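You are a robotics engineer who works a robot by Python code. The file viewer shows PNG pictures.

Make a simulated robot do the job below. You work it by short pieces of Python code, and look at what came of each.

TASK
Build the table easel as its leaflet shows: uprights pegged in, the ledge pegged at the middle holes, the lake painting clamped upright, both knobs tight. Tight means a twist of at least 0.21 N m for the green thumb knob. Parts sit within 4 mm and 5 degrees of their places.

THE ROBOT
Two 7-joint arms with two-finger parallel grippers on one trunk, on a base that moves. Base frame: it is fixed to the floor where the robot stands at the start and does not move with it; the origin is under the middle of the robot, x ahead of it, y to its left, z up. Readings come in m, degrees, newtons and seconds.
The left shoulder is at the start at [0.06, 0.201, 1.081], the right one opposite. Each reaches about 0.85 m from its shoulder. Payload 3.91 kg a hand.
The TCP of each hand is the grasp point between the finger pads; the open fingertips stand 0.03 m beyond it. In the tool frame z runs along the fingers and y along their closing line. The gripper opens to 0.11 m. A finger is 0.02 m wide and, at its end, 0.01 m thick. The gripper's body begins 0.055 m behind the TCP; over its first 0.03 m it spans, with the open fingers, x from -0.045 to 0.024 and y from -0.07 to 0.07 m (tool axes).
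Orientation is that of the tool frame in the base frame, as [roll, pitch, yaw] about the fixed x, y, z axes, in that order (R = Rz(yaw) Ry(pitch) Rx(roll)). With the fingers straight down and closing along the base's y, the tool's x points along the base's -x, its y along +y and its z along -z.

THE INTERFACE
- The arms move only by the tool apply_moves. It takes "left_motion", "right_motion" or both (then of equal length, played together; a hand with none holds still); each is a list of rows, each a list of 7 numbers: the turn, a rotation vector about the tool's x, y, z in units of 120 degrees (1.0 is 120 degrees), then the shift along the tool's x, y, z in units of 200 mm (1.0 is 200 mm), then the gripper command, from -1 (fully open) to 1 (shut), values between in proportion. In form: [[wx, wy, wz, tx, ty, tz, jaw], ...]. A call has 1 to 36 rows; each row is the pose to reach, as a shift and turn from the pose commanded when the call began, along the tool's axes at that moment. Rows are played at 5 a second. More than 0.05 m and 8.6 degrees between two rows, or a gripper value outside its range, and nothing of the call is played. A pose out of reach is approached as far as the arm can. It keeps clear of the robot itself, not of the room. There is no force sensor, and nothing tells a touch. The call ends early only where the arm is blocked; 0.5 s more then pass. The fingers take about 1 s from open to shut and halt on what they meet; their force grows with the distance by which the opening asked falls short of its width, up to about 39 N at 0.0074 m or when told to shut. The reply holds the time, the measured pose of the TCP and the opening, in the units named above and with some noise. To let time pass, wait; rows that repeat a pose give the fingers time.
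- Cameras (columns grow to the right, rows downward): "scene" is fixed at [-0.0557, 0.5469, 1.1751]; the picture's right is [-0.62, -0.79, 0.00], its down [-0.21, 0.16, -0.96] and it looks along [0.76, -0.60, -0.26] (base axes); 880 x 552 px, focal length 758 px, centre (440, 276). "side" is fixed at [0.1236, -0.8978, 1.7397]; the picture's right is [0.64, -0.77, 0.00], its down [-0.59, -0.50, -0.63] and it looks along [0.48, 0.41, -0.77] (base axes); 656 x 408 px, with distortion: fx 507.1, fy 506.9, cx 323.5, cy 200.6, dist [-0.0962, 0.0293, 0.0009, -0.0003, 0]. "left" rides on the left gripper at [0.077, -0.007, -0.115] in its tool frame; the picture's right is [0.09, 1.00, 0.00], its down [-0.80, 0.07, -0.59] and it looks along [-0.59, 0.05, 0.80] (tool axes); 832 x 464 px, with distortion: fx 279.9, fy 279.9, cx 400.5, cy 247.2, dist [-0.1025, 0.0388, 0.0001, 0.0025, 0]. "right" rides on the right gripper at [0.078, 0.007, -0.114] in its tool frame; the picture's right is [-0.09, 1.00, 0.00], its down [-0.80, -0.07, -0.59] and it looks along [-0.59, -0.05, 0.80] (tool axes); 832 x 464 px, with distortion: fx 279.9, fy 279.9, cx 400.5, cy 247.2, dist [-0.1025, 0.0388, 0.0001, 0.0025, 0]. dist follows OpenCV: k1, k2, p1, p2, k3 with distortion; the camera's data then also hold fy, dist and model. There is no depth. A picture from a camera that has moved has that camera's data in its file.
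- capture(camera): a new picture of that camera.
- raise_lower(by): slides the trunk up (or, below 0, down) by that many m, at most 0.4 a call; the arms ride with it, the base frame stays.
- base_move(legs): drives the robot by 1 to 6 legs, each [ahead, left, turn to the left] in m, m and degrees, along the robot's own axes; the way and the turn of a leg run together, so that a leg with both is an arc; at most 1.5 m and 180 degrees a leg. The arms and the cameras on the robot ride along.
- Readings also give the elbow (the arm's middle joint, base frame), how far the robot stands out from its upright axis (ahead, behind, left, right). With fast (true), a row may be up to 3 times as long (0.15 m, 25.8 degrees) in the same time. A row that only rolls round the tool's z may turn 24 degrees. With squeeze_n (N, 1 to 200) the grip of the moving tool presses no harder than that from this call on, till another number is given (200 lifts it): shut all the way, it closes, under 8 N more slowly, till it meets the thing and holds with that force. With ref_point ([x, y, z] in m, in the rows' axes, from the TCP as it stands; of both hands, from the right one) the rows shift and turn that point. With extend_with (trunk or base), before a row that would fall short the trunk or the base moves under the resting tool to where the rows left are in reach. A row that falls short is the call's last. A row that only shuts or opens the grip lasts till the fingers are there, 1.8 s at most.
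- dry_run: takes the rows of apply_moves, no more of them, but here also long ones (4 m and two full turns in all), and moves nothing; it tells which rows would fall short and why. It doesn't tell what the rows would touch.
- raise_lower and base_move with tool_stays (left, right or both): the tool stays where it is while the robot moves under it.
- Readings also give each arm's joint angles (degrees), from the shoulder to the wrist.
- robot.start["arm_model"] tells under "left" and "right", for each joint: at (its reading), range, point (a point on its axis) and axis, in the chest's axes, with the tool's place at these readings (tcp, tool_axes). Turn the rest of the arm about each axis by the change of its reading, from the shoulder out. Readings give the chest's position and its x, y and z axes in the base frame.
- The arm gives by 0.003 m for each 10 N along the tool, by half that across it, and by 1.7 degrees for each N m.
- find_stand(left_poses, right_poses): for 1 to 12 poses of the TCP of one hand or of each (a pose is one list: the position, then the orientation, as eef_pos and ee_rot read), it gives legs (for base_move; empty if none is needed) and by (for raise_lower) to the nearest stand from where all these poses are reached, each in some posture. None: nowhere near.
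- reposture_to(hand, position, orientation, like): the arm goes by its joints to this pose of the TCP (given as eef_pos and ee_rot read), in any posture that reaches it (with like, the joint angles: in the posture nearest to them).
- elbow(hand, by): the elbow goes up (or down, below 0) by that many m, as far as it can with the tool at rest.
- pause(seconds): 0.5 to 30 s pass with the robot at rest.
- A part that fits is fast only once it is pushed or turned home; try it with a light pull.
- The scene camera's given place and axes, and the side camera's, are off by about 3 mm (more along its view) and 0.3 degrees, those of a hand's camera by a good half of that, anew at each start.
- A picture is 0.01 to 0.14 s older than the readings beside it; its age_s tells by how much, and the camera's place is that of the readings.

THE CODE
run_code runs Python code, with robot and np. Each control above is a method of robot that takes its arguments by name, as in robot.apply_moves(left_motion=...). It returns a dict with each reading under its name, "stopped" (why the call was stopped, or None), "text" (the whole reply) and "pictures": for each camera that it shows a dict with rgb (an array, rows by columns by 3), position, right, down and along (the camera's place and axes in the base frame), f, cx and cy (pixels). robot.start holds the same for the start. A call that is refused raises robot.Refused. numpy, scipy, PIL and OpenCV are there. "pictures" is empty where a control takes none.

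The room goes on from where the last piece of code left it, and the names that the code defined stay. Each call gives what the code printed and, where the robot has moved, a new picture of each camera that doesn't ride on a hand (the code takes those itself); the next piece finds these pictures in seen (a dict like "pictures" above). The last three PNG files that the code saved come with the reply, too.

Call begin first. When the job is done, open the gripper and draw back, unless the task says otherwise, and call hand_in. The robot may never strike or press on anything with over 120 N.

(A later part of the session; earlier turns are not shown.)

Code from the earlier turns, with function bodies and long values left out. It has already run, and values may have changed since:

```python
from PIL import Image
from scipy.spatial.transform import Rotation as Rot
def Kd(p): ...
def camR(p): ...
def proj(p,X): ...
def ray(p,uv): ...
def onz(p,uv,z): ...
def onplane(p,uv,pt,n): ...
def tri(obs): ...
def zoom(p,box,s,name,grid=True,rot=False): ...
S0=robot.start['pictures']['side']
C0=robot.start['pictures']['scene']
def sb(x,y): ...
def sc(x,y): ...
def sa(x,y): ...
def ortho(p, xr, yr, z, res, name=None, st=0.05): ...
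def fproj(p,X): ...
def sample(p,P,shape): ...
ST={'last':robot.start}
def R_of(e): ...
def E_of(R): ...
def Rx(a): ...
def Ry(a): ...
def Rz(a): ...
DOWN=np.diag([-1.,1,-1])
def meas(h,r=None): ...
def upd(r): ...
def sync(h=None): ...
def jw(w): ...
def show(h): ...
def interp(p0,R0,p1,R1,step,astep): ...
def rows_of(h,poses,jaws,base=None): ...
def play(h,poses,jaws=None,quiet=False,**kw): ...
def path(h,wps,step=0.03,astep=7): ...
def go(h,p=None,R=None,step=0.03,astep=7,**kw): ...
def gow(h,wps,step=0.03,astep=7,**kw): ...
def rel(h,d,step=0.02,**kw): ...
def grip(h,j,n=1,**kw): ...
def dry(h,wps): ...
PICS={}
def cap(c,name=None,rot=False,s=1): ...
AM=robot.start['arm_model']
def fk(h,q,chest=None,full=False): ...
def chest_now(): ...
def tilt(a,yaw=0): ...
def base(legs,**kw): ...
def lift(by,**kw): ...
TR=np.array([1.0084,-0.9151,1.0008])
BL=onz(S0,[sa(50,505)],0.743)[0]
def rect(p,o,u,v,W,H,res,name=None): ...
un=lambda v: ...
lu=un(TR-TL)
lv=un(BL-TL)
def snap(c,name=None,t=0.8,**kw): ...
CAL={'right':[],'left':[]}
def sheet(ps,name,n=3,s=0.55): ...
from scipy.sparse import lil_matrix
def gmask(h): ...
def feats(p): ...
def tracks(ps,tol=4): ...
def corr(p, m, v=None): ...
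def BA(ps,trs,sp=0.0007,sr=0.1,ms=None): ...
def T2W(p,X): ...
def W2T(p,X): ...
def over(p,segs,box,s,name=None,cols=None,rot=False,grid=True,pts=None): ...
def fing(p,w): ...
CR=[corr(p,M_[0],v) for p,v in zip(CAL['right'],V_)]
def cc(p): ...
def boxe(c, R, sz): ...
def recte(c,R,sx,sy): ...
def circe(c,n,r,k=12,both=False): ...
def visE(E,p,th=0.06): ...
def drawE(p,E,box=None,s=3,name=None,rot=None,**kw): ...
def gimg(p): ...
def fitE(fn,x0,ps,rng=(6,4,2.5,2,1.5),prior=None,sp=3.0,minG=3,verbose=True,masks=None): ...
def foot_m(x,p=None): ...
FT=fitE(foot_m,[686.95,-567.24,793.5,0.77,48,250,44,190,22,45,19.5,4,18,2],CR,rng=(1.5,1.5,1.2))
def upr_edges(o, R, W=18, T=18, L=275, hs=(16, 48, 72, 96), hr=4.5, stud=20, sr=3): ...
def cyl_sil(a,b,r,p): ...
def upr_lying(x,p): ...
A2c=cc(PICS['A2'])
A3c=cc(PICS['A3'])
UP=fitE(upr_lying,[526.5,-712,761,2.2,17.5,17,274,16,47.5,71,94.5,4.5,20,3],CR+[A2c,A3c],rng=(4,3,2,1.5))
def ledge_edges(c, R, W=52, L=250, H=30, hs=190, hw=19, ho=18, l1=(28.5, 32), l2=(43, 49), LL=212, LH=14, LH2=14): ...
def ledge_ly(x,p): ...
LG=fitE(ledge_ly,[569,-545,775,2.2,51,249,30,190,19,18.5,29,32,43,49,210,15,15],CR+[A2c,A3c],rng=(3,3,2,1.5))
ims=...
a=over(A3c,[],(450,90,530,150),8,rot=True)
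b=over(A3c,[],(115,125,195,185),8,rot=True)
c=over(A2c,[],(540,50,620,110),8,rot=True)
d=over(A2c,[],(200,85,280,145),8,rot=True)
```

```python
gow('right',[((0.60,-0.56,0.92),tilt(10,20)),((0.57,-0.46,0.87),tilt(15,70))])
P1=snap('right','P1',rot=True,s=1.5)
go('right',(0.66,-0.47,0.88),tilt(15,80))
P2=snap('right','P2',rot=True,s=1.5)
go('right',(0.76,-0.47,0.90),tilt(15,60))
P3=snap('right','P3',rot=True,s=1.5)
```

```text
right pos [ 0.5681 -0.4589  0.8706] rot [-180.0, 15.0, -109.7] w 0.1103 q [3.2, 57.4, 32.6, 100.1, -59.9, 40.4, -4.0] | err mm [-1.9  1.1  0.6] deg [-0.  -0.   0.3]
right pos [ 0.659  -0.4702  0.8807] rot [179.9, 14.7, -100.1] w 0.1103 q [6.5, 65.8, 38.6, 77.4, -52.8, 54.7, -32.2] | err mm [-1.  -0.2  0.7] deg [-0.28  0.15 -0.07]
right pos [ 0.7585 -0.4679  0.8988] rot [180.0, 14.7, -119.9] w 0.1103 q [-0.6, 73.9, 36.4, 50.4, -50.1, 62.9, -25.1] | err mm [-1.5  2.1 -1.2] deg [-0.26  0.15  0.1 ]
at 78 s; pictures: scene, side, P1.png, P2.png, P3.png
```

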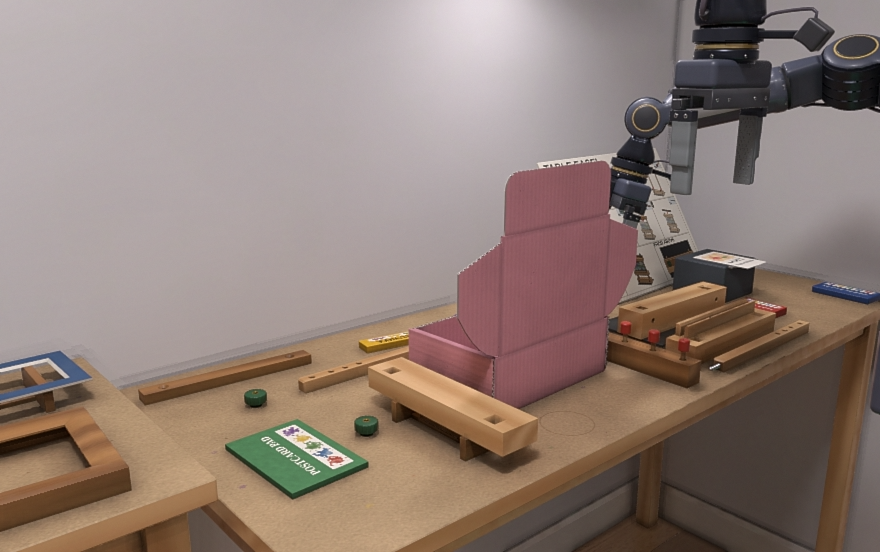

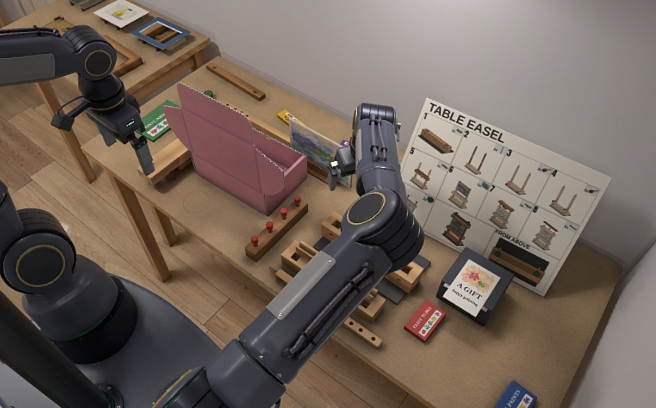

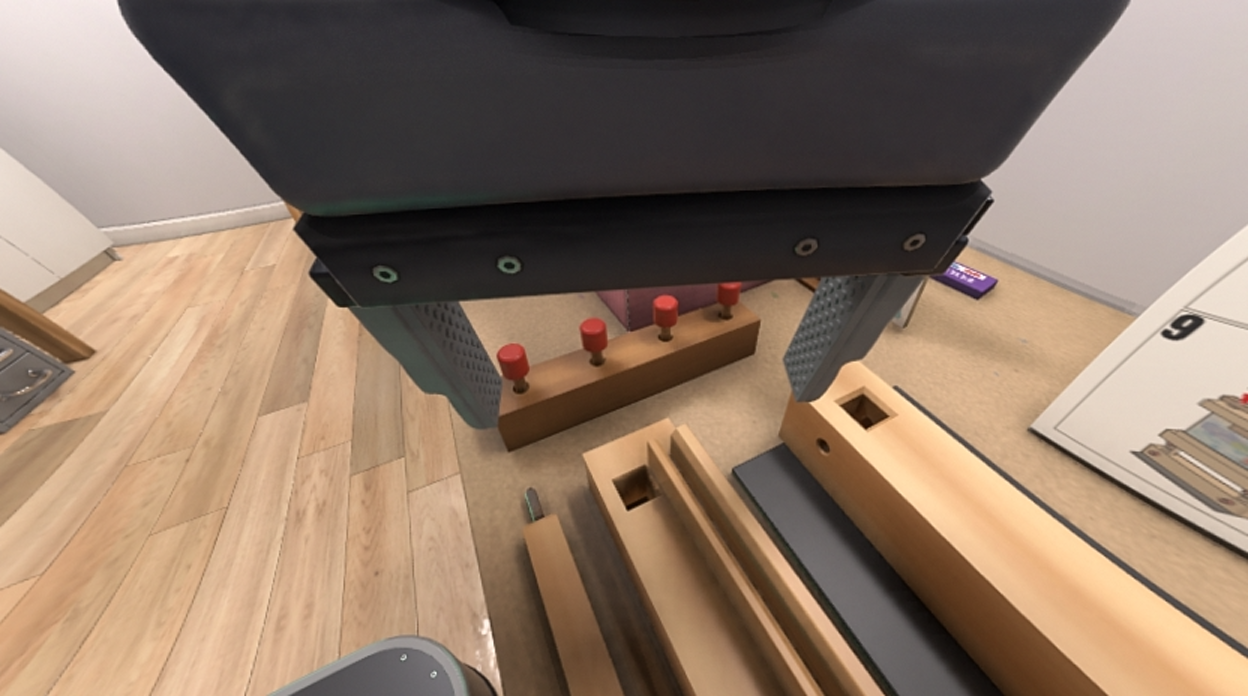

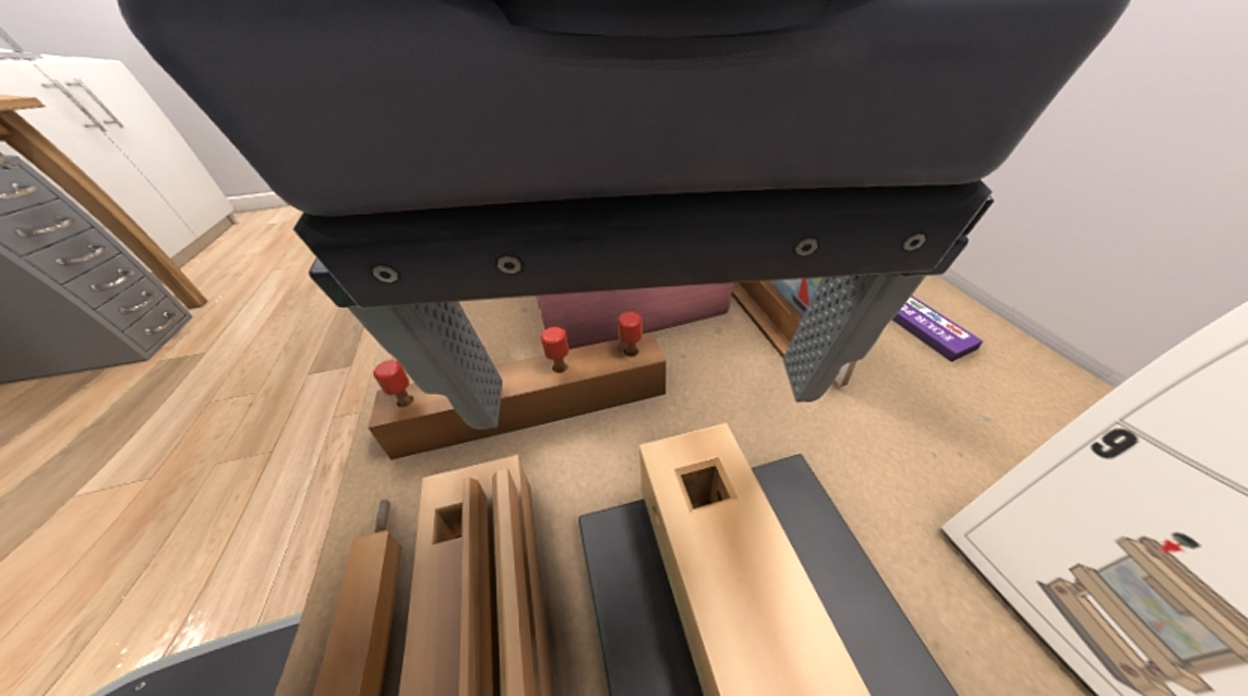

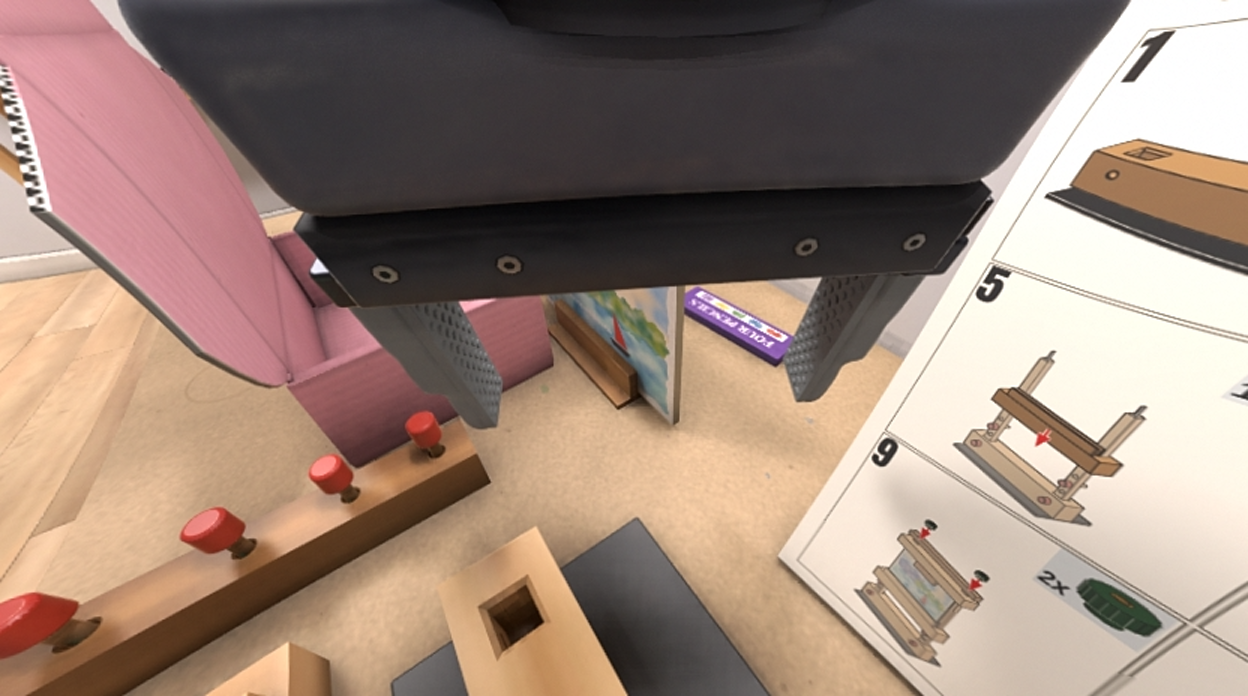

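```python
def r15(x,y): return (831-(x+.5)/1.5+.5,463-(y+.5)/1.5+.5)
P1c,P2c,P3c=cc(P1),cc(P2),cc(P3)
print(tri([(P1c,r15(511,351)),(P2c,r15(387,368)),(A3c,r15(329,446))]))
print(tri([(P1c,r15(665,301)),(P2c,r15(554,333)),(P3c,r15(326,467))]))
print(tri([(P2c,r15(630,317)),(P3c,r15(421,420)),(A2c,r15(283,270))]))
def pegs_m(x,p):
    E=[]
    zt,hr,hl,sr,zb=x[8:13]
    for i in range(4):
        c=np.array([x[2*i],x[2*i+1],zt])*1e-3;z=np.array([0,0,1e-3])
        E+=cyl_sil(c-z*2,c-z*(hl-2),hr*1e-3,p)+circe(c-z*0.6,[0,0,1],hr*1e-3-0.0006)
        v=p['position']-c;v[2]=0;v=un(v)
        E+=[e for e in circe(c-z*(hl-0.6),[0,0,1],hr*1e-3-0.0006) if un((e[0]+e[1])/2-c+z*hl)@v>0.3]
        E+=cyl_sil(c-z*(hl+5),c-z*(zt-zb),sr*1e-3,p)
    bx,by,yaw,W,L=x[13:18]
    E+=boxe(np.array([bx,by,(zb+742)/2])*1e-3,Rz(yaw),np.array([L,W,zb-742])*1e-3)
    return E
PP=[P1c,P2c,P3c,A2c,A3c,CR[0],CR[1],CR[7],CR[11],CR[13]]
PG=fitE(pegs_m,[528,-357,578,-355,628,-353,678,-351,806,8,18,3.5,776,603,-354,2,30,190],PP,rng=(5,4,3,2,1.5))
ims=[drawE(P1c,pegs_m(PG,P1c),(310,150,530,280),5,rot=True),drawE(P3c,pegs_m(PG,P3c),(490,20,830,210),1100/340,rot=True)]
Image.fromarray(np.vstack(ims)).save('a.png')
```

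```text
(array([ 0.5284, -0.3612,  0.8061]), [[-1.0, -0.3], [0.6, -0.8], [2.0, 0.4]])
(array([ 0.6283, -0.3532,  0.8029]), [[-0.4, -0.5], [-0.1, -0.8], [1.0, 1.5]])
(array([ 0.6789, -0.353 ,  0.8041]), [[-1.0, -1.1], [0.7, -0.3], [1.7, 0.4]])
fit [ 527.93 -359.26  577.9  -357.43  627.69 -355.52  677.95 -353.83  804.75    8.02   16.15    3.67  775.72  602.41 -357.23    2.21   31.97  190.02] n 2530 med 0.44 sd [0.08 0.16 0.08 0.17 0.09 0.15 0.14 0.19 0.12 0.04 0.14 0.09 0.08 0.08 0.08 0.04 0.1  0.17]
at 78 s; pictures: a.png
```

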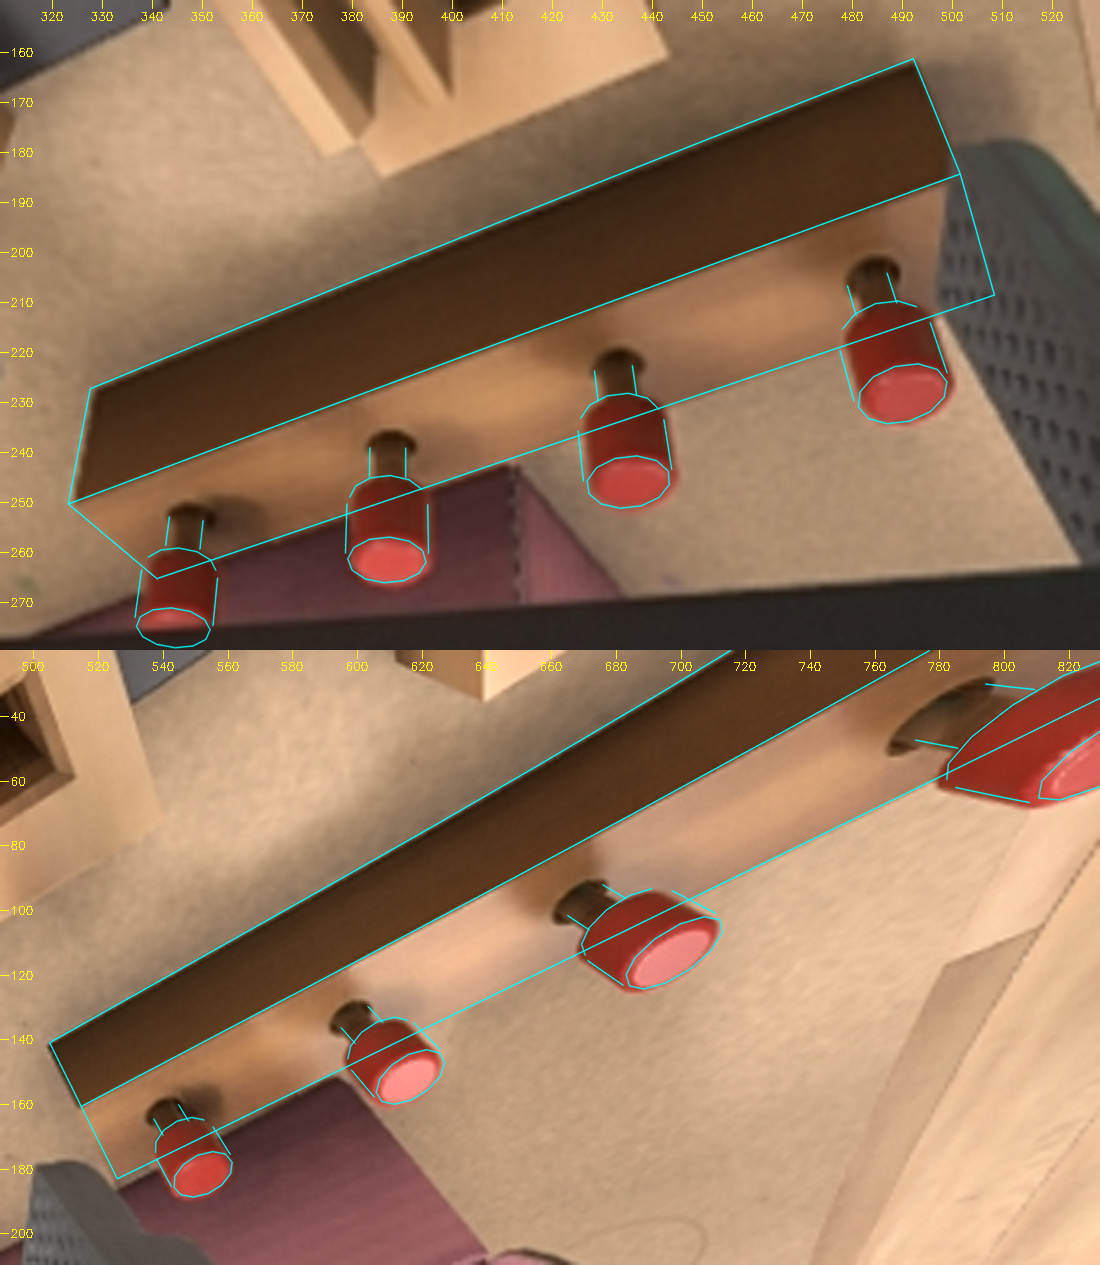

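```python
def hand_boxes(h,w):
    cy=0.007 if h=='right' else -0.007
    B=[]
    for s in(-1,1):
        B.append((np.array([0,s*(w/2+0.005),0.017]),np.eye(3),np.array([0.02,0.010,0.026])))
        B.append((np.array([0,s*(w/2+0.008),-0.025]),np.eye(3),np.array([0.022,0.016,0.06])))
    B.append((np.array([0.0,0,-0.063]),np.eye(3),np.array([0.048,0.14,0.018])))
    B.append((np.array([-0.0105,0,-0.09]),np.eye(3),np.array([0.069,0.125,0.04])))
    B.append((np.array([0,0,-0.15]),np.eye(3),np.array([0.075,0.075,0.09])))
    B.append((np.array([0.086,cy,-0.128]),Ry(-36.4),np.array([0.034,0.034,0.036])))
    return B
def handE(h,P,R,w): return [e for c,r,s in hand_boxes(h,w) for e in boxe(P+R@c,R@r,s)]
P,R=meas('left',robot.start)
a=drawE(C0,handE('left',P,R,0.11),(470,0,690,220),3.2)
P,R=meas('left');b=drawE(seen['scene'],handE('left',P,R,0.11),(640,0,860,220),3.2)
Image.fromarray(np.hstack([a,b])).save('a.png')
P,R=meas('right',robot.start)
a=drawE(S0,handE('right',P,R,0.11),(40,130,200,290),4.4)
P,R=meas('left');b=drawE(seen['side'],handE('left',P,R,0.11),(30,30,190,190),4.4)
Image.fromarray(np.hstack([a,b])).save('b.png')
```

```text
at 78 s; pictures: a.png, b.png
```

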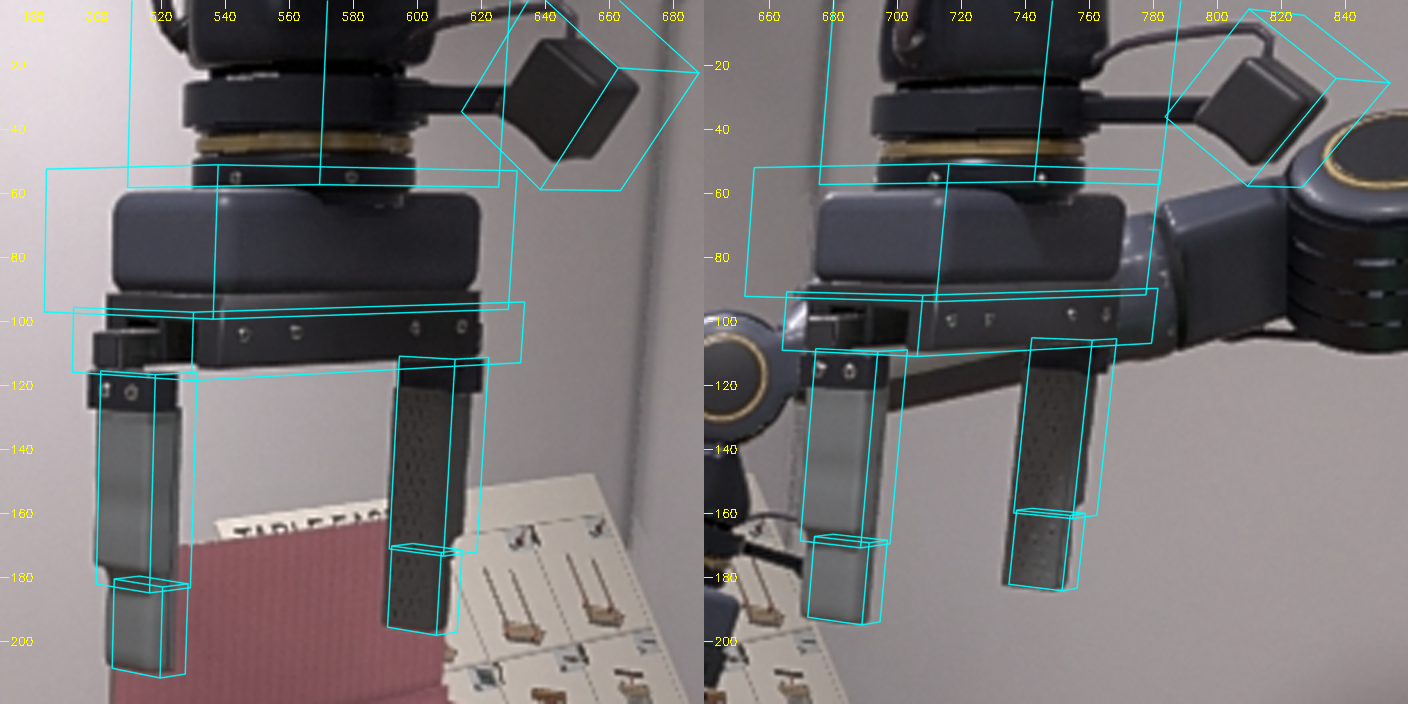

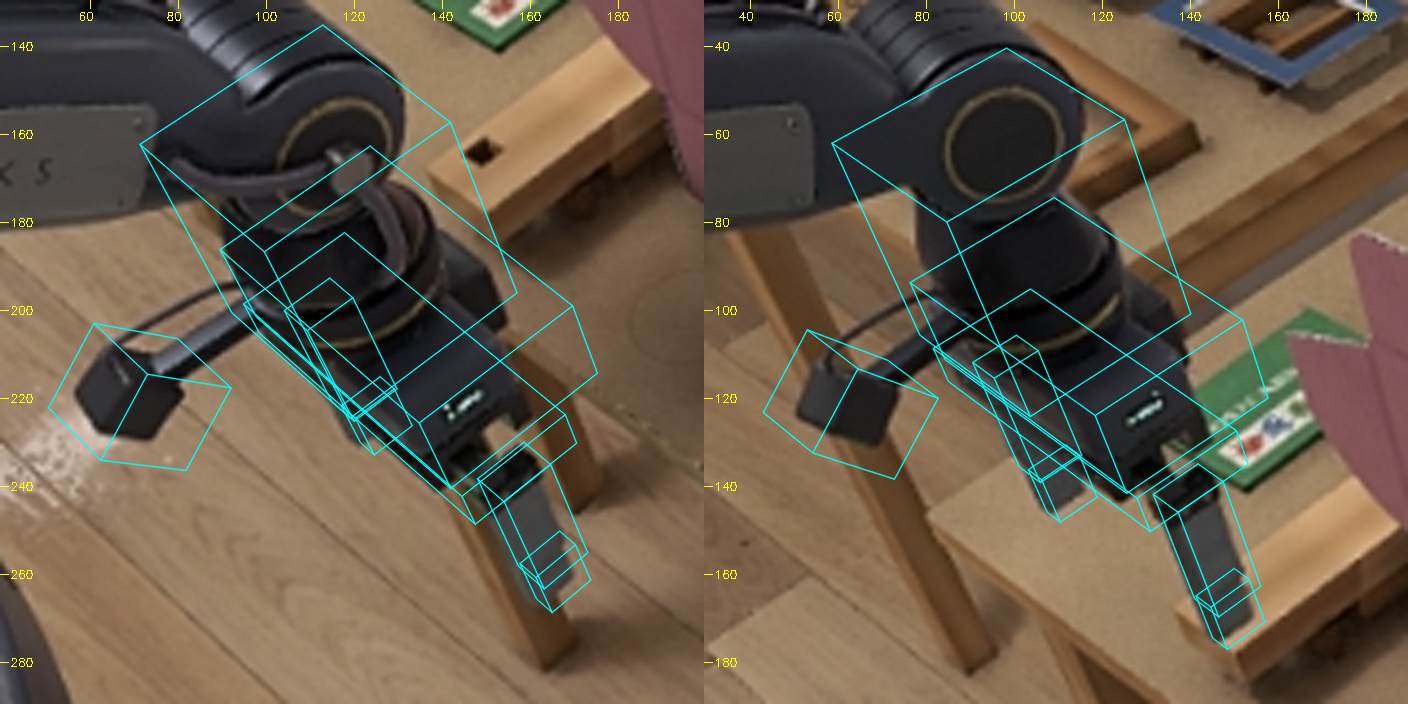

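```python
ZT=0.742
def B_(c,yaw,s): return (np.array(c,float),Rz(yaw),np.array(s,float))
WD={}
WD['table']=B_((0.745,-0.385,0.70),2.1,(0.55,1.35,0.084))
WD['table2']=B_((0.83,0.8,0.70),2.1,(0.50,0.85,0.084))
WD['wall']=B_((1.075,-0.385,1.2),2.1,(0.1,4,2.4))
WD['wallr']=B_((0.5,-1.13,1.2),2.1,(3,0.1,2.4))
WD['pink']=B_((0.688,-0.172,0.784),4.7,(0.155,0.25,0.084))
WD['lid']=B_((0.612,-0.177,0.9),4.7,(0.008,0.235,0.315))
WD['flaps']=B_((0.6125,-0.178,0.915),4.9,(0.008,0.372,0.12))
WD['flaps2']=B_((0.6125,-0.178,0.845),4.9,(0.008,0.33,0.03))
WD['paint']=B_((0.822,-0.295,0.815),2,(0.01,0.205,0.146))
ln=np.cross(lu,lv);ln/=np.linalg.norm(ln);lv2=np.cross(ln,lu)
WD['leaflet']=((TR+BL)/2,np.c_[lu,lv2,ln],np.array([0.425,0.305,0.01]))
WD['gift']=B_((0.755,-0.795,0.778),2,(0.15,0.125,0.075))
WD['tubes']=B_((0.635,-0.755,0.75),0,(0.09,0.055,0.018))
WD['foot']=B_((0.687,-0.5672,0.771),0.77,(0.048,0.25,0.045))
WD['plate']=B_((0.6955,-0.5672,0.745),0.77,(0.139,0.24,0.007))
WD['ledge']=B_((0.577,-0.545,0.759),2.2,(0.051,0.25,0.034))
WD['lips']=B_((0.590,-0.545,0.785),2.2,(0.023,0.21,0.018))
WD['upr1']=B_((0.5215,-0.565,0.751),2.12,(0.018,0.298,0.018))
WD['pegblock']=B_((0.6024,-0.3572,0.759),2.2,(0.19,0.032,0.034))
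for i in range(4): WD['peg%d'%i]=B_((PG[2*i]/1e3,PG[2*i+1]/1e3,0.79),0,(0.016,0.016,0.03))
WD['clamp']=B_((0.612,0.012,0.77),2,(0.25,0.06,0.06))
def sdf(P,b):
    q=np.abs((P-b[0])@b[1])-b[2]/2
    return np.linalg.norm(np.maximum(q,0),axis=1)+np.minimum(q.max(1),0)
def boxpts(b,d=0.006):
    c,R,s=b;ax=[np.linspace(-x/2,x/2,max(2,int(np.ceil(x/d))+1)) for x in s]
    G=np.array(np.meshgrid(*ax)).reshape(3,-1).T;G=G[(np.abs(np.abs(G)-s/2)<1e-9).any(1)]
    return c+G@R.T
_HP={}
def handpts(h,w):
    k=(h,round(w,3))
    if k not in _HP:
        B=hand_boxes(h,w);P=[boxpts(b,0.006 if i<4 else 0.009) for i,b in enumerate(B) if i!=6]
        t=np.linspace(0,2*np.pi,24,endpoint=False)
        P.append(np.array([[0.037*np.cos(a),0.037*np.sin(a),z] for a in t for z in np.arange(-0.2,-0.1,0.01)]))
        P.append(np.array([[x,0,-0.125] for x in np.arange(0.03,0.08,0.008)]))
        _HP[k]=np.vstack(P)
    return _HP[k]
def clear(h,P,R,w,skip=(),W=None,q=None,chest=None,top=1):
    W=W or WD;X=P+handpts(h,w)@R.T;out=[]
    if q is not None:
        _,_,pt,_=fk(h,q,chest,True)
        S=np.vstack([np.linspace(pt[1],pt[3],8),np.linspace(pt[3],pt[5],12)]);rad=np.r_[[0.062]*8,np.linspace(0.058,0.042,12)]
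    for k,b in W.items():
        if k in skip: continue
        d=sdf(X,b).min()
        if q is not None:
            d2=(sdf(S,b)-rad).min()
            if d2<d: out.append((round(d2*1000,1),k+'/arm')); continue
        out.append((round(d*1000,1),k))
    out.sort(); return [(float(a),b) for a,b in out[:top]]
def ik(h,P,R,q0,chest=None,it=60,pref=None):
    q=np.array(q0,float);rg=np.array(AM[h]['range'])
    for i in range(it):
        p,r,pt,ax=fk(h,q,chest,True)
        e=np.r_[P-p,0.25*Rot.from_matrix(R@r.T).as_rotvec()]
        J=np.r_[np.cross(ax,p-pt).T,0.25*ax.T]
        Ji=J.T@np.linalg.inv(J@J.T+1e-5*np.eye(6));dq=Ji@e
        if pref is not None and i<it-10: dq+=(np.eye(7)-Ji@J)@np.radians(pref-q)*0.2
        elif np.linalg.norm(e)<2e-4: break
        dq*=min(1,0.3/(np.abs(dq).max()+1e-9));q=np.clip(q+np.degrees(dq),rg[:,0]+1,rg[:,1]-1)
    return q,np.linalg.norm(e)
def qnow(h): return np.array(ST['last'][h+'_joint angles'],float)
def check(h,wps,w=None,skip=(),W=None,show_all=False,held=None):
    w=ST['last'][h+'_grip_width'] if w is None else w
    ps=path(h,wps,0.015,5);q=qnow(h);worst={};em=0
    for P,R in ps:
        q,e=ik(h,P,R,q,it=8);em=max(em,e)
        for d,k in clear(h,P,R,w,skip,W,q,top=3): worst[k]=min(worst.get(k,999),d)
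        if held is not None:
            X=P+held@R.T
            for k,b in (W or WD).items():
                if k not in skip: worst['held/'+k]=min(worst.get('held/'+k,999),round(float(sdf(X,b).min())*1000,1))
    print('check',h,sorted([(d,k) for k,d in worst.items()])[:4],'ikerr',round(em,4),'q',np.round(q))
    return min(worst.values())
W2=dict(WD);[W2.pop(k) for k in('ledge','lips','upr1')]
W2['u1']=B_((0.6857,-0.4722,0.91),0.77,(0.018,0.018,0.3));W2['u2']=B_((0.6883,-0.6622,0.91),0.77,(0.018,0.018,0.3))
def peg_grasp(i,a,yaw,flip=False):
    c=np.array([PG[2*i]/1e3,PG[2*i+1]/1e3,0.7967])
    R=tilt(90-a if flip else a-90,yaw); sx=1 if flip else -1
    u=R.T@[0,0,-1];g=np.array([sx*0.01,0,0.03])-u*0.007
    return c-R@g,R
for i in range(4):
  for a,flip in[(30,False),(45,False),(55,False),(45,True),(60,True)]:
    W3={k:v for k,v in W2.items() if not(k.startswith('peg') and k[3:].isdigit() and int(k[3:])<=i)}
    out=[]
    for yaw in range(-180,180,15):
        P,R=peg_grasp(i,a,yaw,flip); d=min(clear('right',P+[0,0,dz],R,0.028,W=W3)[0] for dz in(0,0.02,0.04))
        if d[0]>3: out.append((yaw,round(d[0])))
    print(i,a,flip,out)
```

```text
0 30 False [(-180, 14), (-165, 14), (-150, 14), (-135, 14), (-120, 14), (-105, 14), (-90, 14), (-75, 9), (-60, 3), (90, 14), (105, 14), (120, 14), (135, 14), (150, 14), (165, 14)]
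0 45 False [(-180, 14), (-165, 14), (-150, 14), (-135, 14), (-120, 14), (-105, 14), (-90, 14), (-75, 9), (-60, 7), (90, 14), (105, 14), (120, 14), (135, 14), (150, 14), (165, 14)]
0 55 False [(-180, 14), (-165, 14), (-150, 14), (-135, 13), (-120, 13), (-105, 14), (-90, 14), (-75, 10), (-60, 10), (90, 14), (105, 14), (120, 13), (135, 13), (150, 14), (165, 14)]
0 45 True [(-90, 14), (-75, 14), (-60, 14), (-45, 14), (-30, 14), (-15, 14), (0, 14), (15, 14), (30, 14), (45, 14), (60, 14), (75, 14), (90, 14), (105, 9), (120, 7)]
0 60 True [(-105, 8), (-90, 14), (-75, 14), (-60, 12), (-45, 13), (-30, 14), (-15, 14), (0, 14), (15, 14), (30, 14), (45, 13), (60, 12), (75, 14), (90, 14), (105, 11), (120, 11)]
1 30 False [(-180, 14), (-165, 14), (-150, 14), (-135, 14), (-120, 14), (-105, 14), (-90, 14), (120, 5), (135, 14), (150, 14), (165, 14)]
1 45 False [(-180, 14), (-165, 14), (-150, 14), (-135, 14), (-120, 14), (-105, 14), (-90, 14), (-75, 7), (135, 14), (150, 14), (165, 14)]
1 55 False [(-180, 14), (-165, 14), (-150, 14), (-135, 13), (-120, 13), (-105, 14), (-90, 14), (135, 4), (150, 14), (165, 14)]
1 45 True [(-45, 14), (-30, 14), (-15, 14), (0, 14), (15, 14), (30, 14), (45, 14), (60, 14), (75, 14), (90, 14), (105, 9)]
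1 60 True [(-30, 12), (-15, 14), (0, 14), (15, 14), (30, 14), (45, 13), (60, 12), (75, 9)]
2 30 False [(-105, 5)]
2 45 False [(-105, 4)]
2 55 False []
2 45 True [(75, 4)]
2 60 True []
3 30 False []
3 45 False [(-15, 4), (0, 3), (15, 6), (45, 7), (60, 6)]
3 55 False [(-45, 3), (-30, 14), (-15, 14), (0, 14), (15, 14), (30, 14), (45, 14)]
3 45 True [(150, 14)]
3 60 True [(120, 4), (135, 7), (150, 14)]
at 78 s; pictures: none, as the robot has not moved
```

```python
fl=onplane(C0,[sc(674,212),sc(743,250),sc(741,305),sc(730,350),sc(712,402),sc(690,440),sc(667,466)],(0.6282,-0.3627,0.946),(1,0.09,0));print(fl)
WD.pop('flaps');WD.pop('flaps2')
def flapboxes(W):
    for k,(z0,z1,hw) in enumerate([(0.825,0.84,0.143),(0.84,0.86,0.161),(0.86,0.88,0.173),(0.88,0.90,0.181),(0.90,0.955,0.186),(0.955,0.98,0.165)]):
        W['flap%d'%k]=B_((0.6125,-0.178,(z0+z1)/2),4.9,(0.008,2*hw,z1-z0))
flapboxes(WD)
W2.pop('flaps');W2.pop('flaps2');flapboxes(W2)
for i in (2,3):
  for a,flip in[(20,False),(30,False),(35,False),(40,False),(45,False),(50,False),(35,True),(45,True),(60,True)]:
    W3={k:v for k,v in W2.items() if not(k.startswith('peg') and k[3:].isdigit() and int(k[3:])<=i)}
    out=[]
    for yaw in range(-180,180,10):
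        P,R=peg_grasp(i,a,yaw,flip); d=min(clear('right',P+[0,0,dz],R,0.028,W=W3)[0] for dz in(0,0.036))
        if d[0]>3: out.append((yaw,round(d[0]),d[1]))
    print(i,a,flip,out)
```

```text
[[ 0.6216 -0.2896  0.9781]
 [ 0.6282 -0.3631  0.9458]
 [ 0.6284 -0.3651  0.912 ]
 [ 0.6276 -0.3565  0.8858]
 [ 0.6262 -0.3409  0.8565]
 [ 0.6244 -0.3201  0.8373]
 [ 0.6224 -0.2979  0.8262]]
2 20 False [(-120, 5, 'flap1'), (-110, 8, 'flap1')]
2 30 False [(-110, 5, 'flap1')]
2 35 False [(-110, 4, 'flap1'), (-100, 4, 'u1')]
2 40 False [(-110, 3, 'flap1'), (-100, 4, 'u1')]
2 45 False [(-100, 5, 'u1')]
2 50 False []
2 35 True [(70, 4, 'flap1'), (80, 4, 'u1')]
2 45 True [(80, 4, 'u1')]
2 60 True []
3 20 False []
3 30 False [(-140, 3, 'flap2')]
3 35 False []
3 40 False []
3 45 False [(-40, 3, 'u1'), (-10, 5, 'paint'), (0, 3, 'paint'), (10, 4, 'paint'), (20, 4, 'paint'), (40, 5, 'paint'), (50, 6, 'pink'), (60, 6, 'pink')]
3 50 False [(-40, 7, 'u1'), (-30, 9, 'paint'), (-20, 9, 'paint'), (-10, 14, 'pegblock'), (0, 14, 'pegblock'), (10, 14, 'pegblock'), (20, 11, 'paint'), (30, 8, 'paint'), (40, 10, 'paint'), (50, 10, 'pink'), (60, 5, 'flap2')]
3 35 True [(140, 3, 'u1')]
3 45 True [(140, 3, 'u1'), (150, 14, 'pegblock')]
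3 60 True [(-130, 4, 'flap4'), (120, 4, 'u1'), (130, 6, 'u1'), (140, 10, 'u1'), (150, 14, 'pegblock')]
at 78 s; pictures: none, as the robot has not moved
```

```python
CAL['right']+= [P1,P2,P3]
w=[((0.70,-0.55,0.98),tilt(10,30)),((0.45,-0.80,1.02),DOWN)]
if check('right',w)>10: gow('right',w)
views=[((0.45,-0.40,1.05),DOWN),((0.58,-0.55,0.90),tilt(10,0)),((0.68,-0.55,0.90),tilt(10,0)),((0.72,-0.60,0.90),tilt(15,-15)),((0.62,-0.64,0.90),tilt(0,0)),
((0.62,-0.62,0.90),tilt(10,-40)),((0.62,-0.62,0.88),tilt(10,-75)),((0.64,-0.62,0.90),tilt(-5,-100)),((0.66,-0.56,0.93),tilt(0,-45)),
((0.62,-0.56,0.93),tilt(0,30)),((0.60,-0.52,0.90),tilt(5,60)),((0.60,-0.50,0.90),tilt(-10,85)),((0.66,-0.56,0.95),tilt(-10,0)),((0.70,-0.56,0.87),tilt(20,-10))]
check('left',views)
```

```text
check right [(63.5, 'leaflet'), (84.0, 'foot'), (95.4, 'flap4'), (117.0, 'flap3')] ikerr 0.0 q [ 39.   5.  26. 116. -26.  57.   1.]
right pos [ 0.4476 -0.8001  1.0199] rot [-179.8, 0.0, -179.9] w 0.1103 q [38.4, 3.8, 25.0, 116.6, -25.4, 57.5, 0.2] | err mm [-2.4 -0.1 -0.1] deg [-0.2 -0.   0.1]
check left [(44.9, 'foot'), (57.0, 'lips'), (72.6, 'gift'), (72.7, 'ledge')] ikerr 0.0001 q [-27.  71.   4.  65. -43.  41.  46.]
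at 82 s; pictures: scene, side
```

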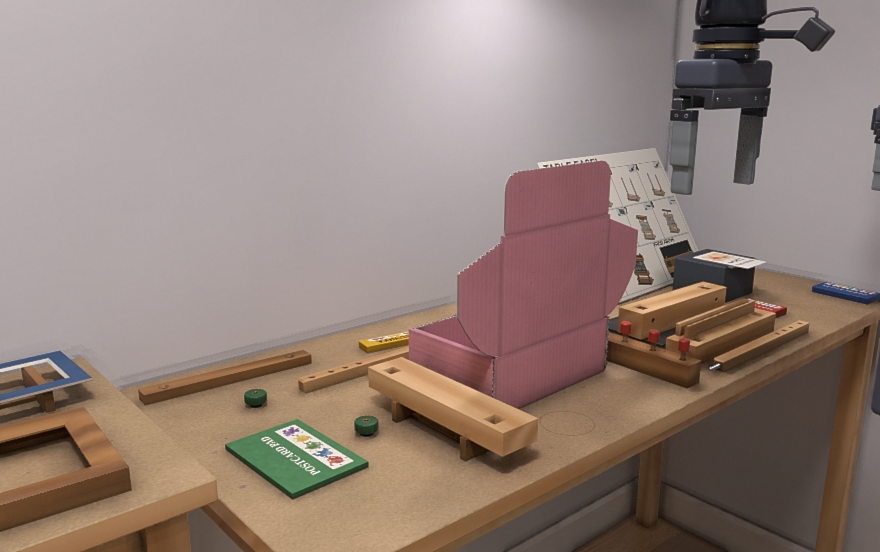

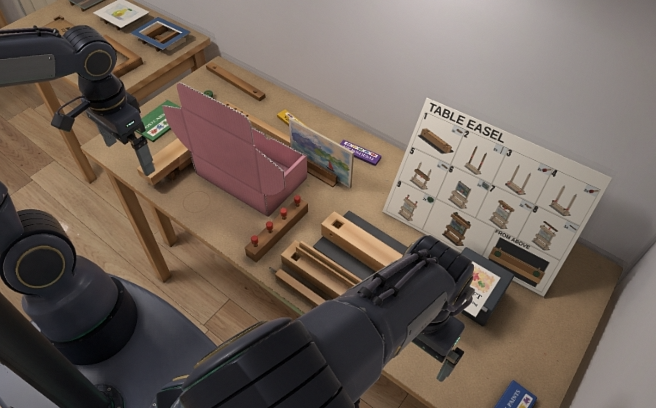

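```python
def mv(h,wps,margin=8,step=0.03,astep=7,w=None,skip=(),held=None,**kw):
    d=check(h,wps,w=w,skip=skip,held=held)
    if d<margin: raise RuntimeError('too close %s'%d)
    return gow(h,wps,step,astep,**kw)
import io,contextlib
mv('left',views[:1])
for v in views[1:]:
    with contextlib.redirect_stdout(io.StringIO()): mv('left',[v],20)
    CAL['left'].append(snap('left'))
show('left')
sheet(CAL['left'],'a.png')
ALL=CAL['right']+CAL['left']
TR_=tracks(ALL); print(len(TR_),np.bincount([o[0] for t in TR_ for o in t[1]]))
M_,V_,X_=BA(ALL,TR_)
```

```text
check left [(144.2, 'lid'), (166.2, 'flap5'), (174.0, 'flap4')] ikerr 0.0 q [-26.  18.   8. 112. -21.  63.  45.]
left pos [ 0.4499 -0.3989  1.05  ] rot [-179.9, 0.3, -179.8] w 0.11 q [-25.9, 17.9, 8.1, 112.7, -21.8, 62.6, 45.8] | err mm [-0.1  1.1  0. ] deg [-0.1 -0.3  0.2]
left pos [ 0.7006 -0.5609  0.8712] rot [180.0, 20.2, 169.9] w 0.11 q [-27.3, 70.2, 3.4, 66.1, -42.6, 40.8, 46.2] | err mm [ 0.6 -0.9  1.2] deg [-0.03 -0.2  -0.1 ]
463 [ 38 107 112  72  68  44  38  77  56  37  45  82  95  29  37  32  50  61  99 122  65  57  48  43  57  79  41  25  80  94]
med res px 0.8232356856227981
mount mm/mrad [[-40.2883 -21.226  -19.7182  27.2572 -34.302    3.5641]
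 [  5.7597   6.1675  15.0958 -12.681    6.3062   0.7869]]
[[-0.46  0.61 -0.44  2.3   1.07  0.12]
 [ 1.15  0.34  0.57 -0.86 -1.82  2.53]
 [ 0.36 -1.25  0.16 -2.26 -0.28 -2.26]
 [ 0.06 -0.54 -0.47 -2.19  0.93 -0.44]
 [-0.3  -0.6   0.58 -0.15 -0.11  0.47]
 [ 0.36 -0.16  0.19 -0.   -0.56 -0.96]
 [ 0.21  0.1   0.2   0.27 -0.71 -0.03]
 [ 0.82  0.31 -0.21 -0.13 -1.66 -0.65]
 [ 0.15 -0.35  0.23 -0.86 -0.51 -0.13]
 [-0.02 -0.26  0.   -0.31  0.12 -0.31]
 [ 0.1  -0.46  0.24 -0.93 -0.48 -0.09]
 [ 0.97 -0.3   0.17 -0.5  -2.05 -0.45]
 [ 0.04  0.11  0.58  0.1  -0.74 -0.29]
 [-0.21 -0.36  0.25 -0.52 -0.13 -0.28]
 [-0.33  0.59  0.02  0.79  0.68  1.04]
 [ 0.12  0.26  0.16  0.38 -0.41  0.14]
 [ 0.28  0.37  0.4   0.81 -0.73 -0.19]
 [-2.36 -0.95 -0.63 -1.22  3.86  0.07]
 [-0.94  1.04 -1.08  1.18  2.14  1.64]
 [ 1.18 -0.08 -0.68  0.1  -1.11 -0.84]
 [-0.74 -0.82 -0.76 -1.06  1.8  -0.99]
 [-0.19 -0.05 -0.13 -0.07  0.7  -0.07]
 [-0.15 -0.31  0.3  -0.21 -0.18 -0.02]
 [ 0.55 -0.27  0.45 -0.9  -1.05  0.5 ]
 [-0.86 -0.19 -0.25 -0.29  1.62  0.52]
 [ 0.42  1.25 -0.55  1.64 -0.37 -1.06]
 [ 0.15  3.27  1.13  6.73 -0.16 -0.94]
 [-0.37 -0.29 -0.18 -0.63  0.93 -0.09]
 [ 0.8  -1.85  0.2  -3.82 -1.69  0.29]
 [-1.42  1.17 -0.37  2.63  1.94  2.44]]
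at 118 s; pictures: scene, side, a.png
```

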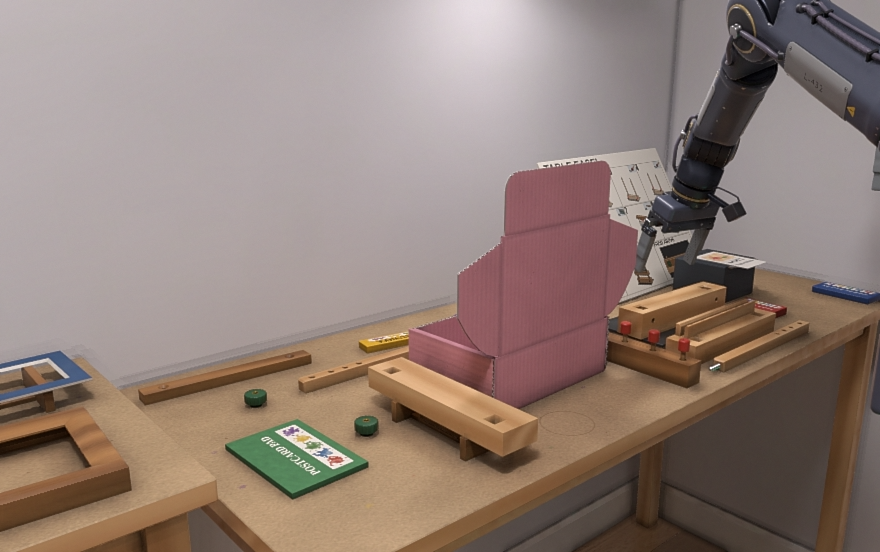

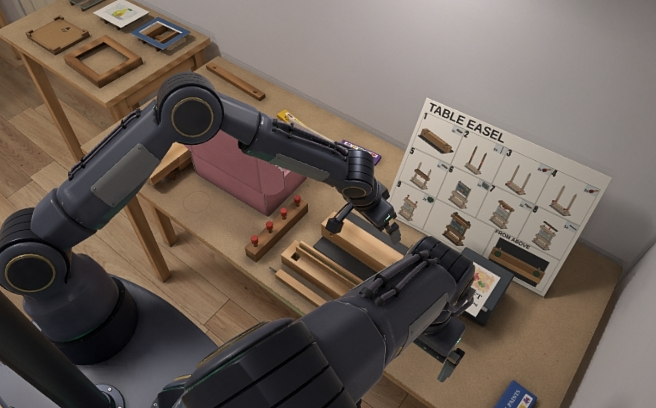

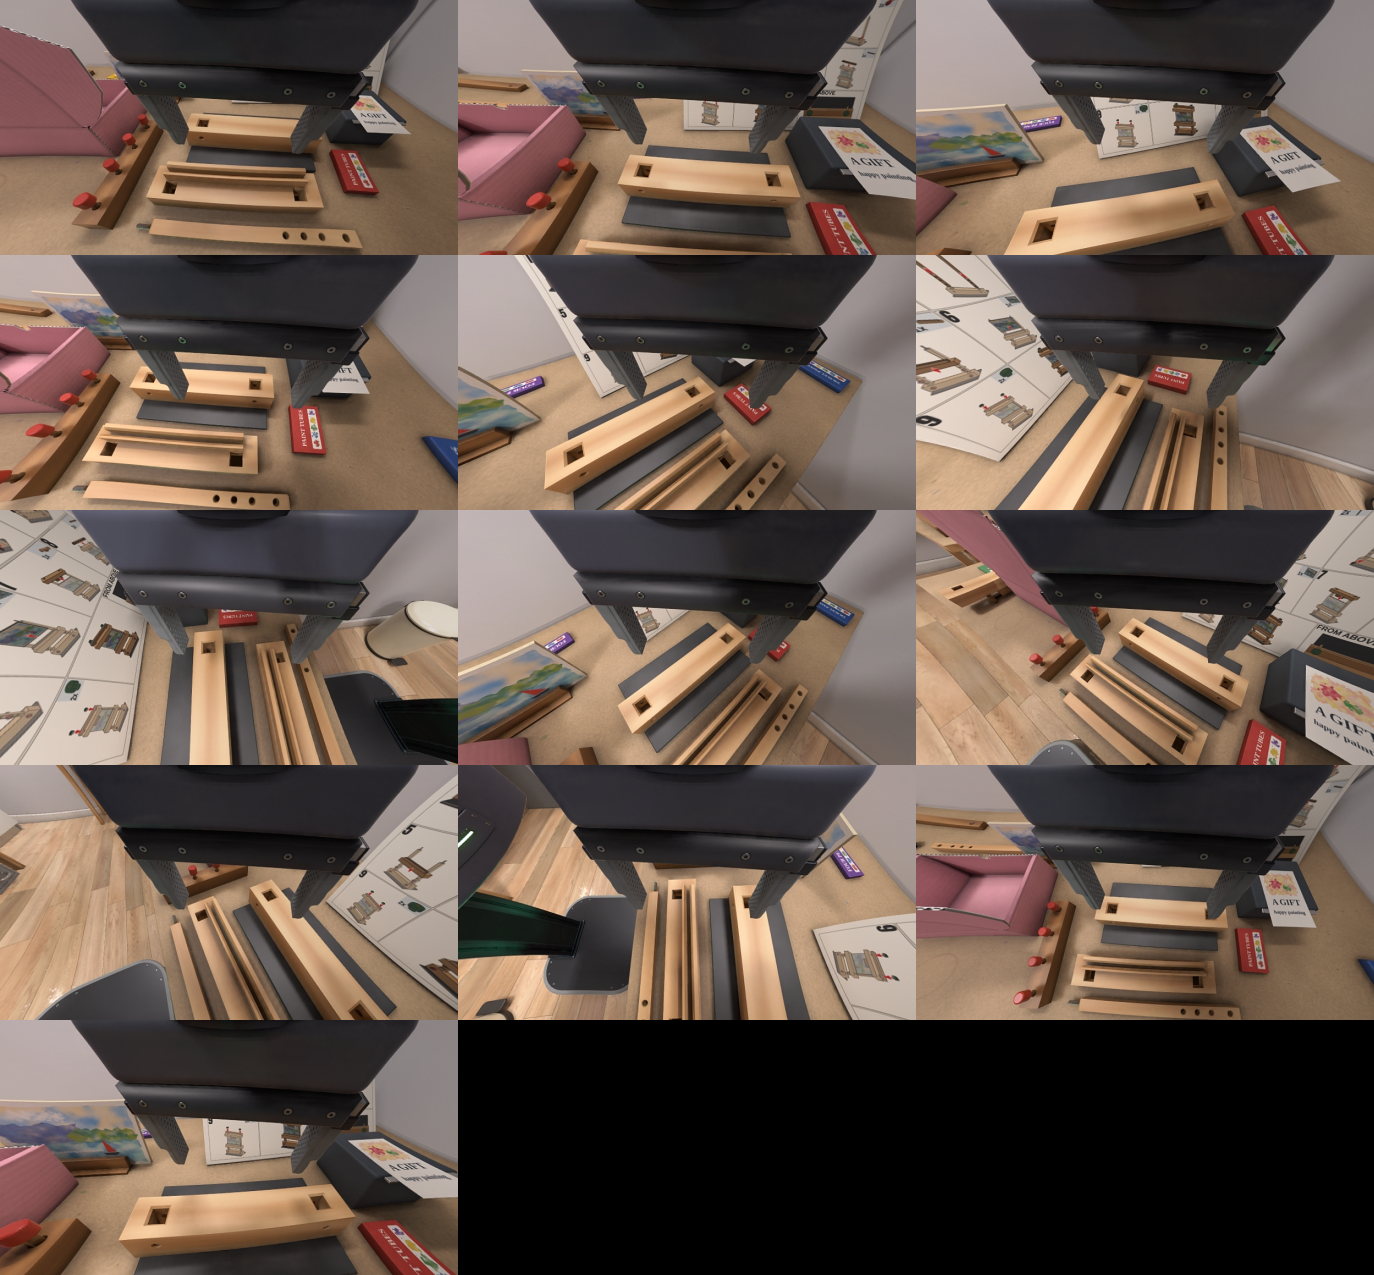

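```python
from scipy.optimize._numdiff import approx_derivative,group_columns
from scipy.sparse.linalg import spsolve
from scipy.sparse import identity,diags
def jac_at(p,chest=None):
    _,_,pt,ax=fk(p['cam'],p['q'],chest,True)
    return np.r_[np.cross(ax,p['position']-pt).T,ax.T]
def BA(ps,trs,sp=0.0004,sr=0.05,sq=0.1):
    n=len(ps);N=len(trs);G=26
    ob=[(i,t,uv) for t,(X,o) in enumerate(trs) for i,uv in o]
    oi=np.array([o[0] for o in ob]);ot=np.array([o[1] for o in ob]);ouv=np.array([o[2] for o in ob])
    ci=[0 if p['cam']=='right' else 1 for p in ps];Js=[jac_at(p) for p in ps]
    def un_(x): return x[:G].reshape(2,13)*1e-3,x[G:G+6*n].reshape(n,6)*1e-3,x[G+6*n:].reshape(N,3)*1e-3
    def f(x):
        M,V,X=un_(x);r=np.zeros((len(ob),2))
        for i in range(n):
            s=oi==i; r[s]=fproj(corr(ps[i],M[ci[i],:6],V[i]+Js[i]@M[ci[i],6:]),X[ot[s]])-ouv[s]
        return np.r_[r.ravel()/0.3,(V/np.r_[[sp]*3,[np.radians(sr)]*3]).ravel(),(M/np.r_[[0.002]*3,[np.radians(0.2)]*3,[np.radians(sq)]*7]).ravel()]
    x=np.r_[np.zeros(G+6*n),np.array([t[0] for t in trs]).ravel()*1e3]
    S=lil_matrix((2*len(ob)+6*n+G,len(x)))
    for k in range(len(ob)):
        S[2*k:2*k+2,13*ci[oi[k]]:13*ci[oi[k]]+13]=1;S[2*k:2*k+2,G+6*oi[k]:G+6+6*oi[k]]=1;S[2*k:2*k+2,G+6*n+3*ot[k]:G+3+6*n+3*ot[k]]=1
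    for k in range(6*n): S[2*len(ob)+k,G+k]=1
    for k in range(G): S[2*len(ob)+6*n+k,k]=1
    S=S.tocsr();grp=group_columns(S)
    for it in range(20):
        r=f(x);J=approx_derivative(f,x,sparsity=(S,grp),abs_step=1e-3)
        c=max(1.2,10*0.6**it);w=np.ones(len(r));w[:2*len(ob)]=np.repeat(1/(1+(r[:2*len(ob)].reshape(-1,2)**2).sum(1)/c**2),2)
        x=x+spsolve((J.T@diags(w)@J+1e-4*identity(len(x))).tocsc(),-J.T@(w*r))
    M,V,X=un_(x)
    print('med res px',np.median(np.abs(f(x)[:2*len(ob)]))*0.3); print(np.round(M*1e3,2)); print('V rms',np.sqrt((V**2).mean(0))*1e3)
    return M,V,X,Js
Ma,Va,Xa,Js=BA(ALL,TR_,sq=0.001,sp=0.0007,sr=0.1);print(np.round(Va*1e3,1))
Mb,Vb,Xb,Js=BA(ALL,TR_,sq=0.15,sp=0.0007,sr=0.1)
```

```text
med res px 0.10228809438640951
[[-4.21  0.63 -1.21  2.04 -1.3   2.   -0.   -0.    0.   -0.    0.    0.    0.  ]
 [ 0.83  0.98  0.33 -5.12 -0.54  0.26 -0.    0.    0.    0.    0.    0.   -0.  ]]
V rms [0.5826 0.4899 0.5173 0.781  0.6482 0.8257]
[[-0.7  0.4 -0.4 -0.3  0.6 -0.3]
 [ 0.3  0.9 -0.2 -0.7 -0.1 -0.4]
 [-0.3 -0.3  0.3  0.6 -1.1 -0.4]
 [ 0.2  0.4 -0.7  0.4  0.4  0.7]
 [-0.4 -0.5  0.6  0.8  0.8  1.1]
 [ 1.1  0.4 -0.3 -0.2  0.5 -0.4]
 [ 0.1  0.4  0.4  0.4 -1.3 -0.7]
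 [ 0.5 -0.5 -0.1 -0.4 -0.1  0.5]
 [-0.2 -0.7  0.9 -0.1 -0.3  0.8]
 [ 0.6 -1.  -1.1 -0.9  0.  -1.2]
 [ 0.4  0.5 -0.4  0.7 -0.6  1.2]
 [-0.4  0.3  1.   1.5  0.5  0.7]
 [ 0.2  0.5  0.2 -1.1 -0.3 -0.3]
 [ 0.3  0.   0.1 -0.4  0.1 -0.4]
 [ 0.2 -0.1 -0.1  1.7  0.6 -0.8]
 [ 0.1 -0.2 -0.2 -0.2  0.1 -1.2]
 [-0.5 -0.2  0.5 -0.9  0.1  0.2]
 [-0.5  0.3 -0.1  0.6  0.6  0.9]
 [ 0.2 -0.7 -0.3  0.7  0.4  1.2]
 [ 0.8 -0.1 -0.6 -0.6 -0.2  0.3]
 [ 0.1  0.6 -0.3  1.3 -0.3 -1.3]
 [ 0.2  0.3 -0.1  0.2  0.4  0.1]
 [-0.2 -1.   0.5 -1.8 -0.8 -1.8]
 [ 0.4  0.2  0.1 -0.2 -0.4 -0.1]
 [-1.5 -0.7  0.  -0.2  1.5 -0.2]
 [ 0.1  0.2 -1.1  0.4  0.4  0. ]
 [-0.2 -0.3  0.5 -0.8 -1.1 -1.3]
 [-0.7  0.3  0.6 -0.3  1.   0.9]
 [ 1.   0.1  0.6 -0.8  0.4  0.6]
 [-1.4  0.4 -0.2  0.2 -1.   0.9]]
med res px 0.10189210067190403
[[-4.13  0.62 -1.23  2.02 -1.29  1.42  0.7   0.86  0.43 -0.41  0.2   1.32  0.94]
 [ 0.6   0.99 -0.03 -5.17 -0.44  0.1   0.58  0.86  1.08  1.34  0.08 -0.78 -0.21]]
V rms [0.5428 0.4842 0.4979 0.7444 0.6591 0.7962]
at 118 s; pictures: none, as the robot has not moved
```

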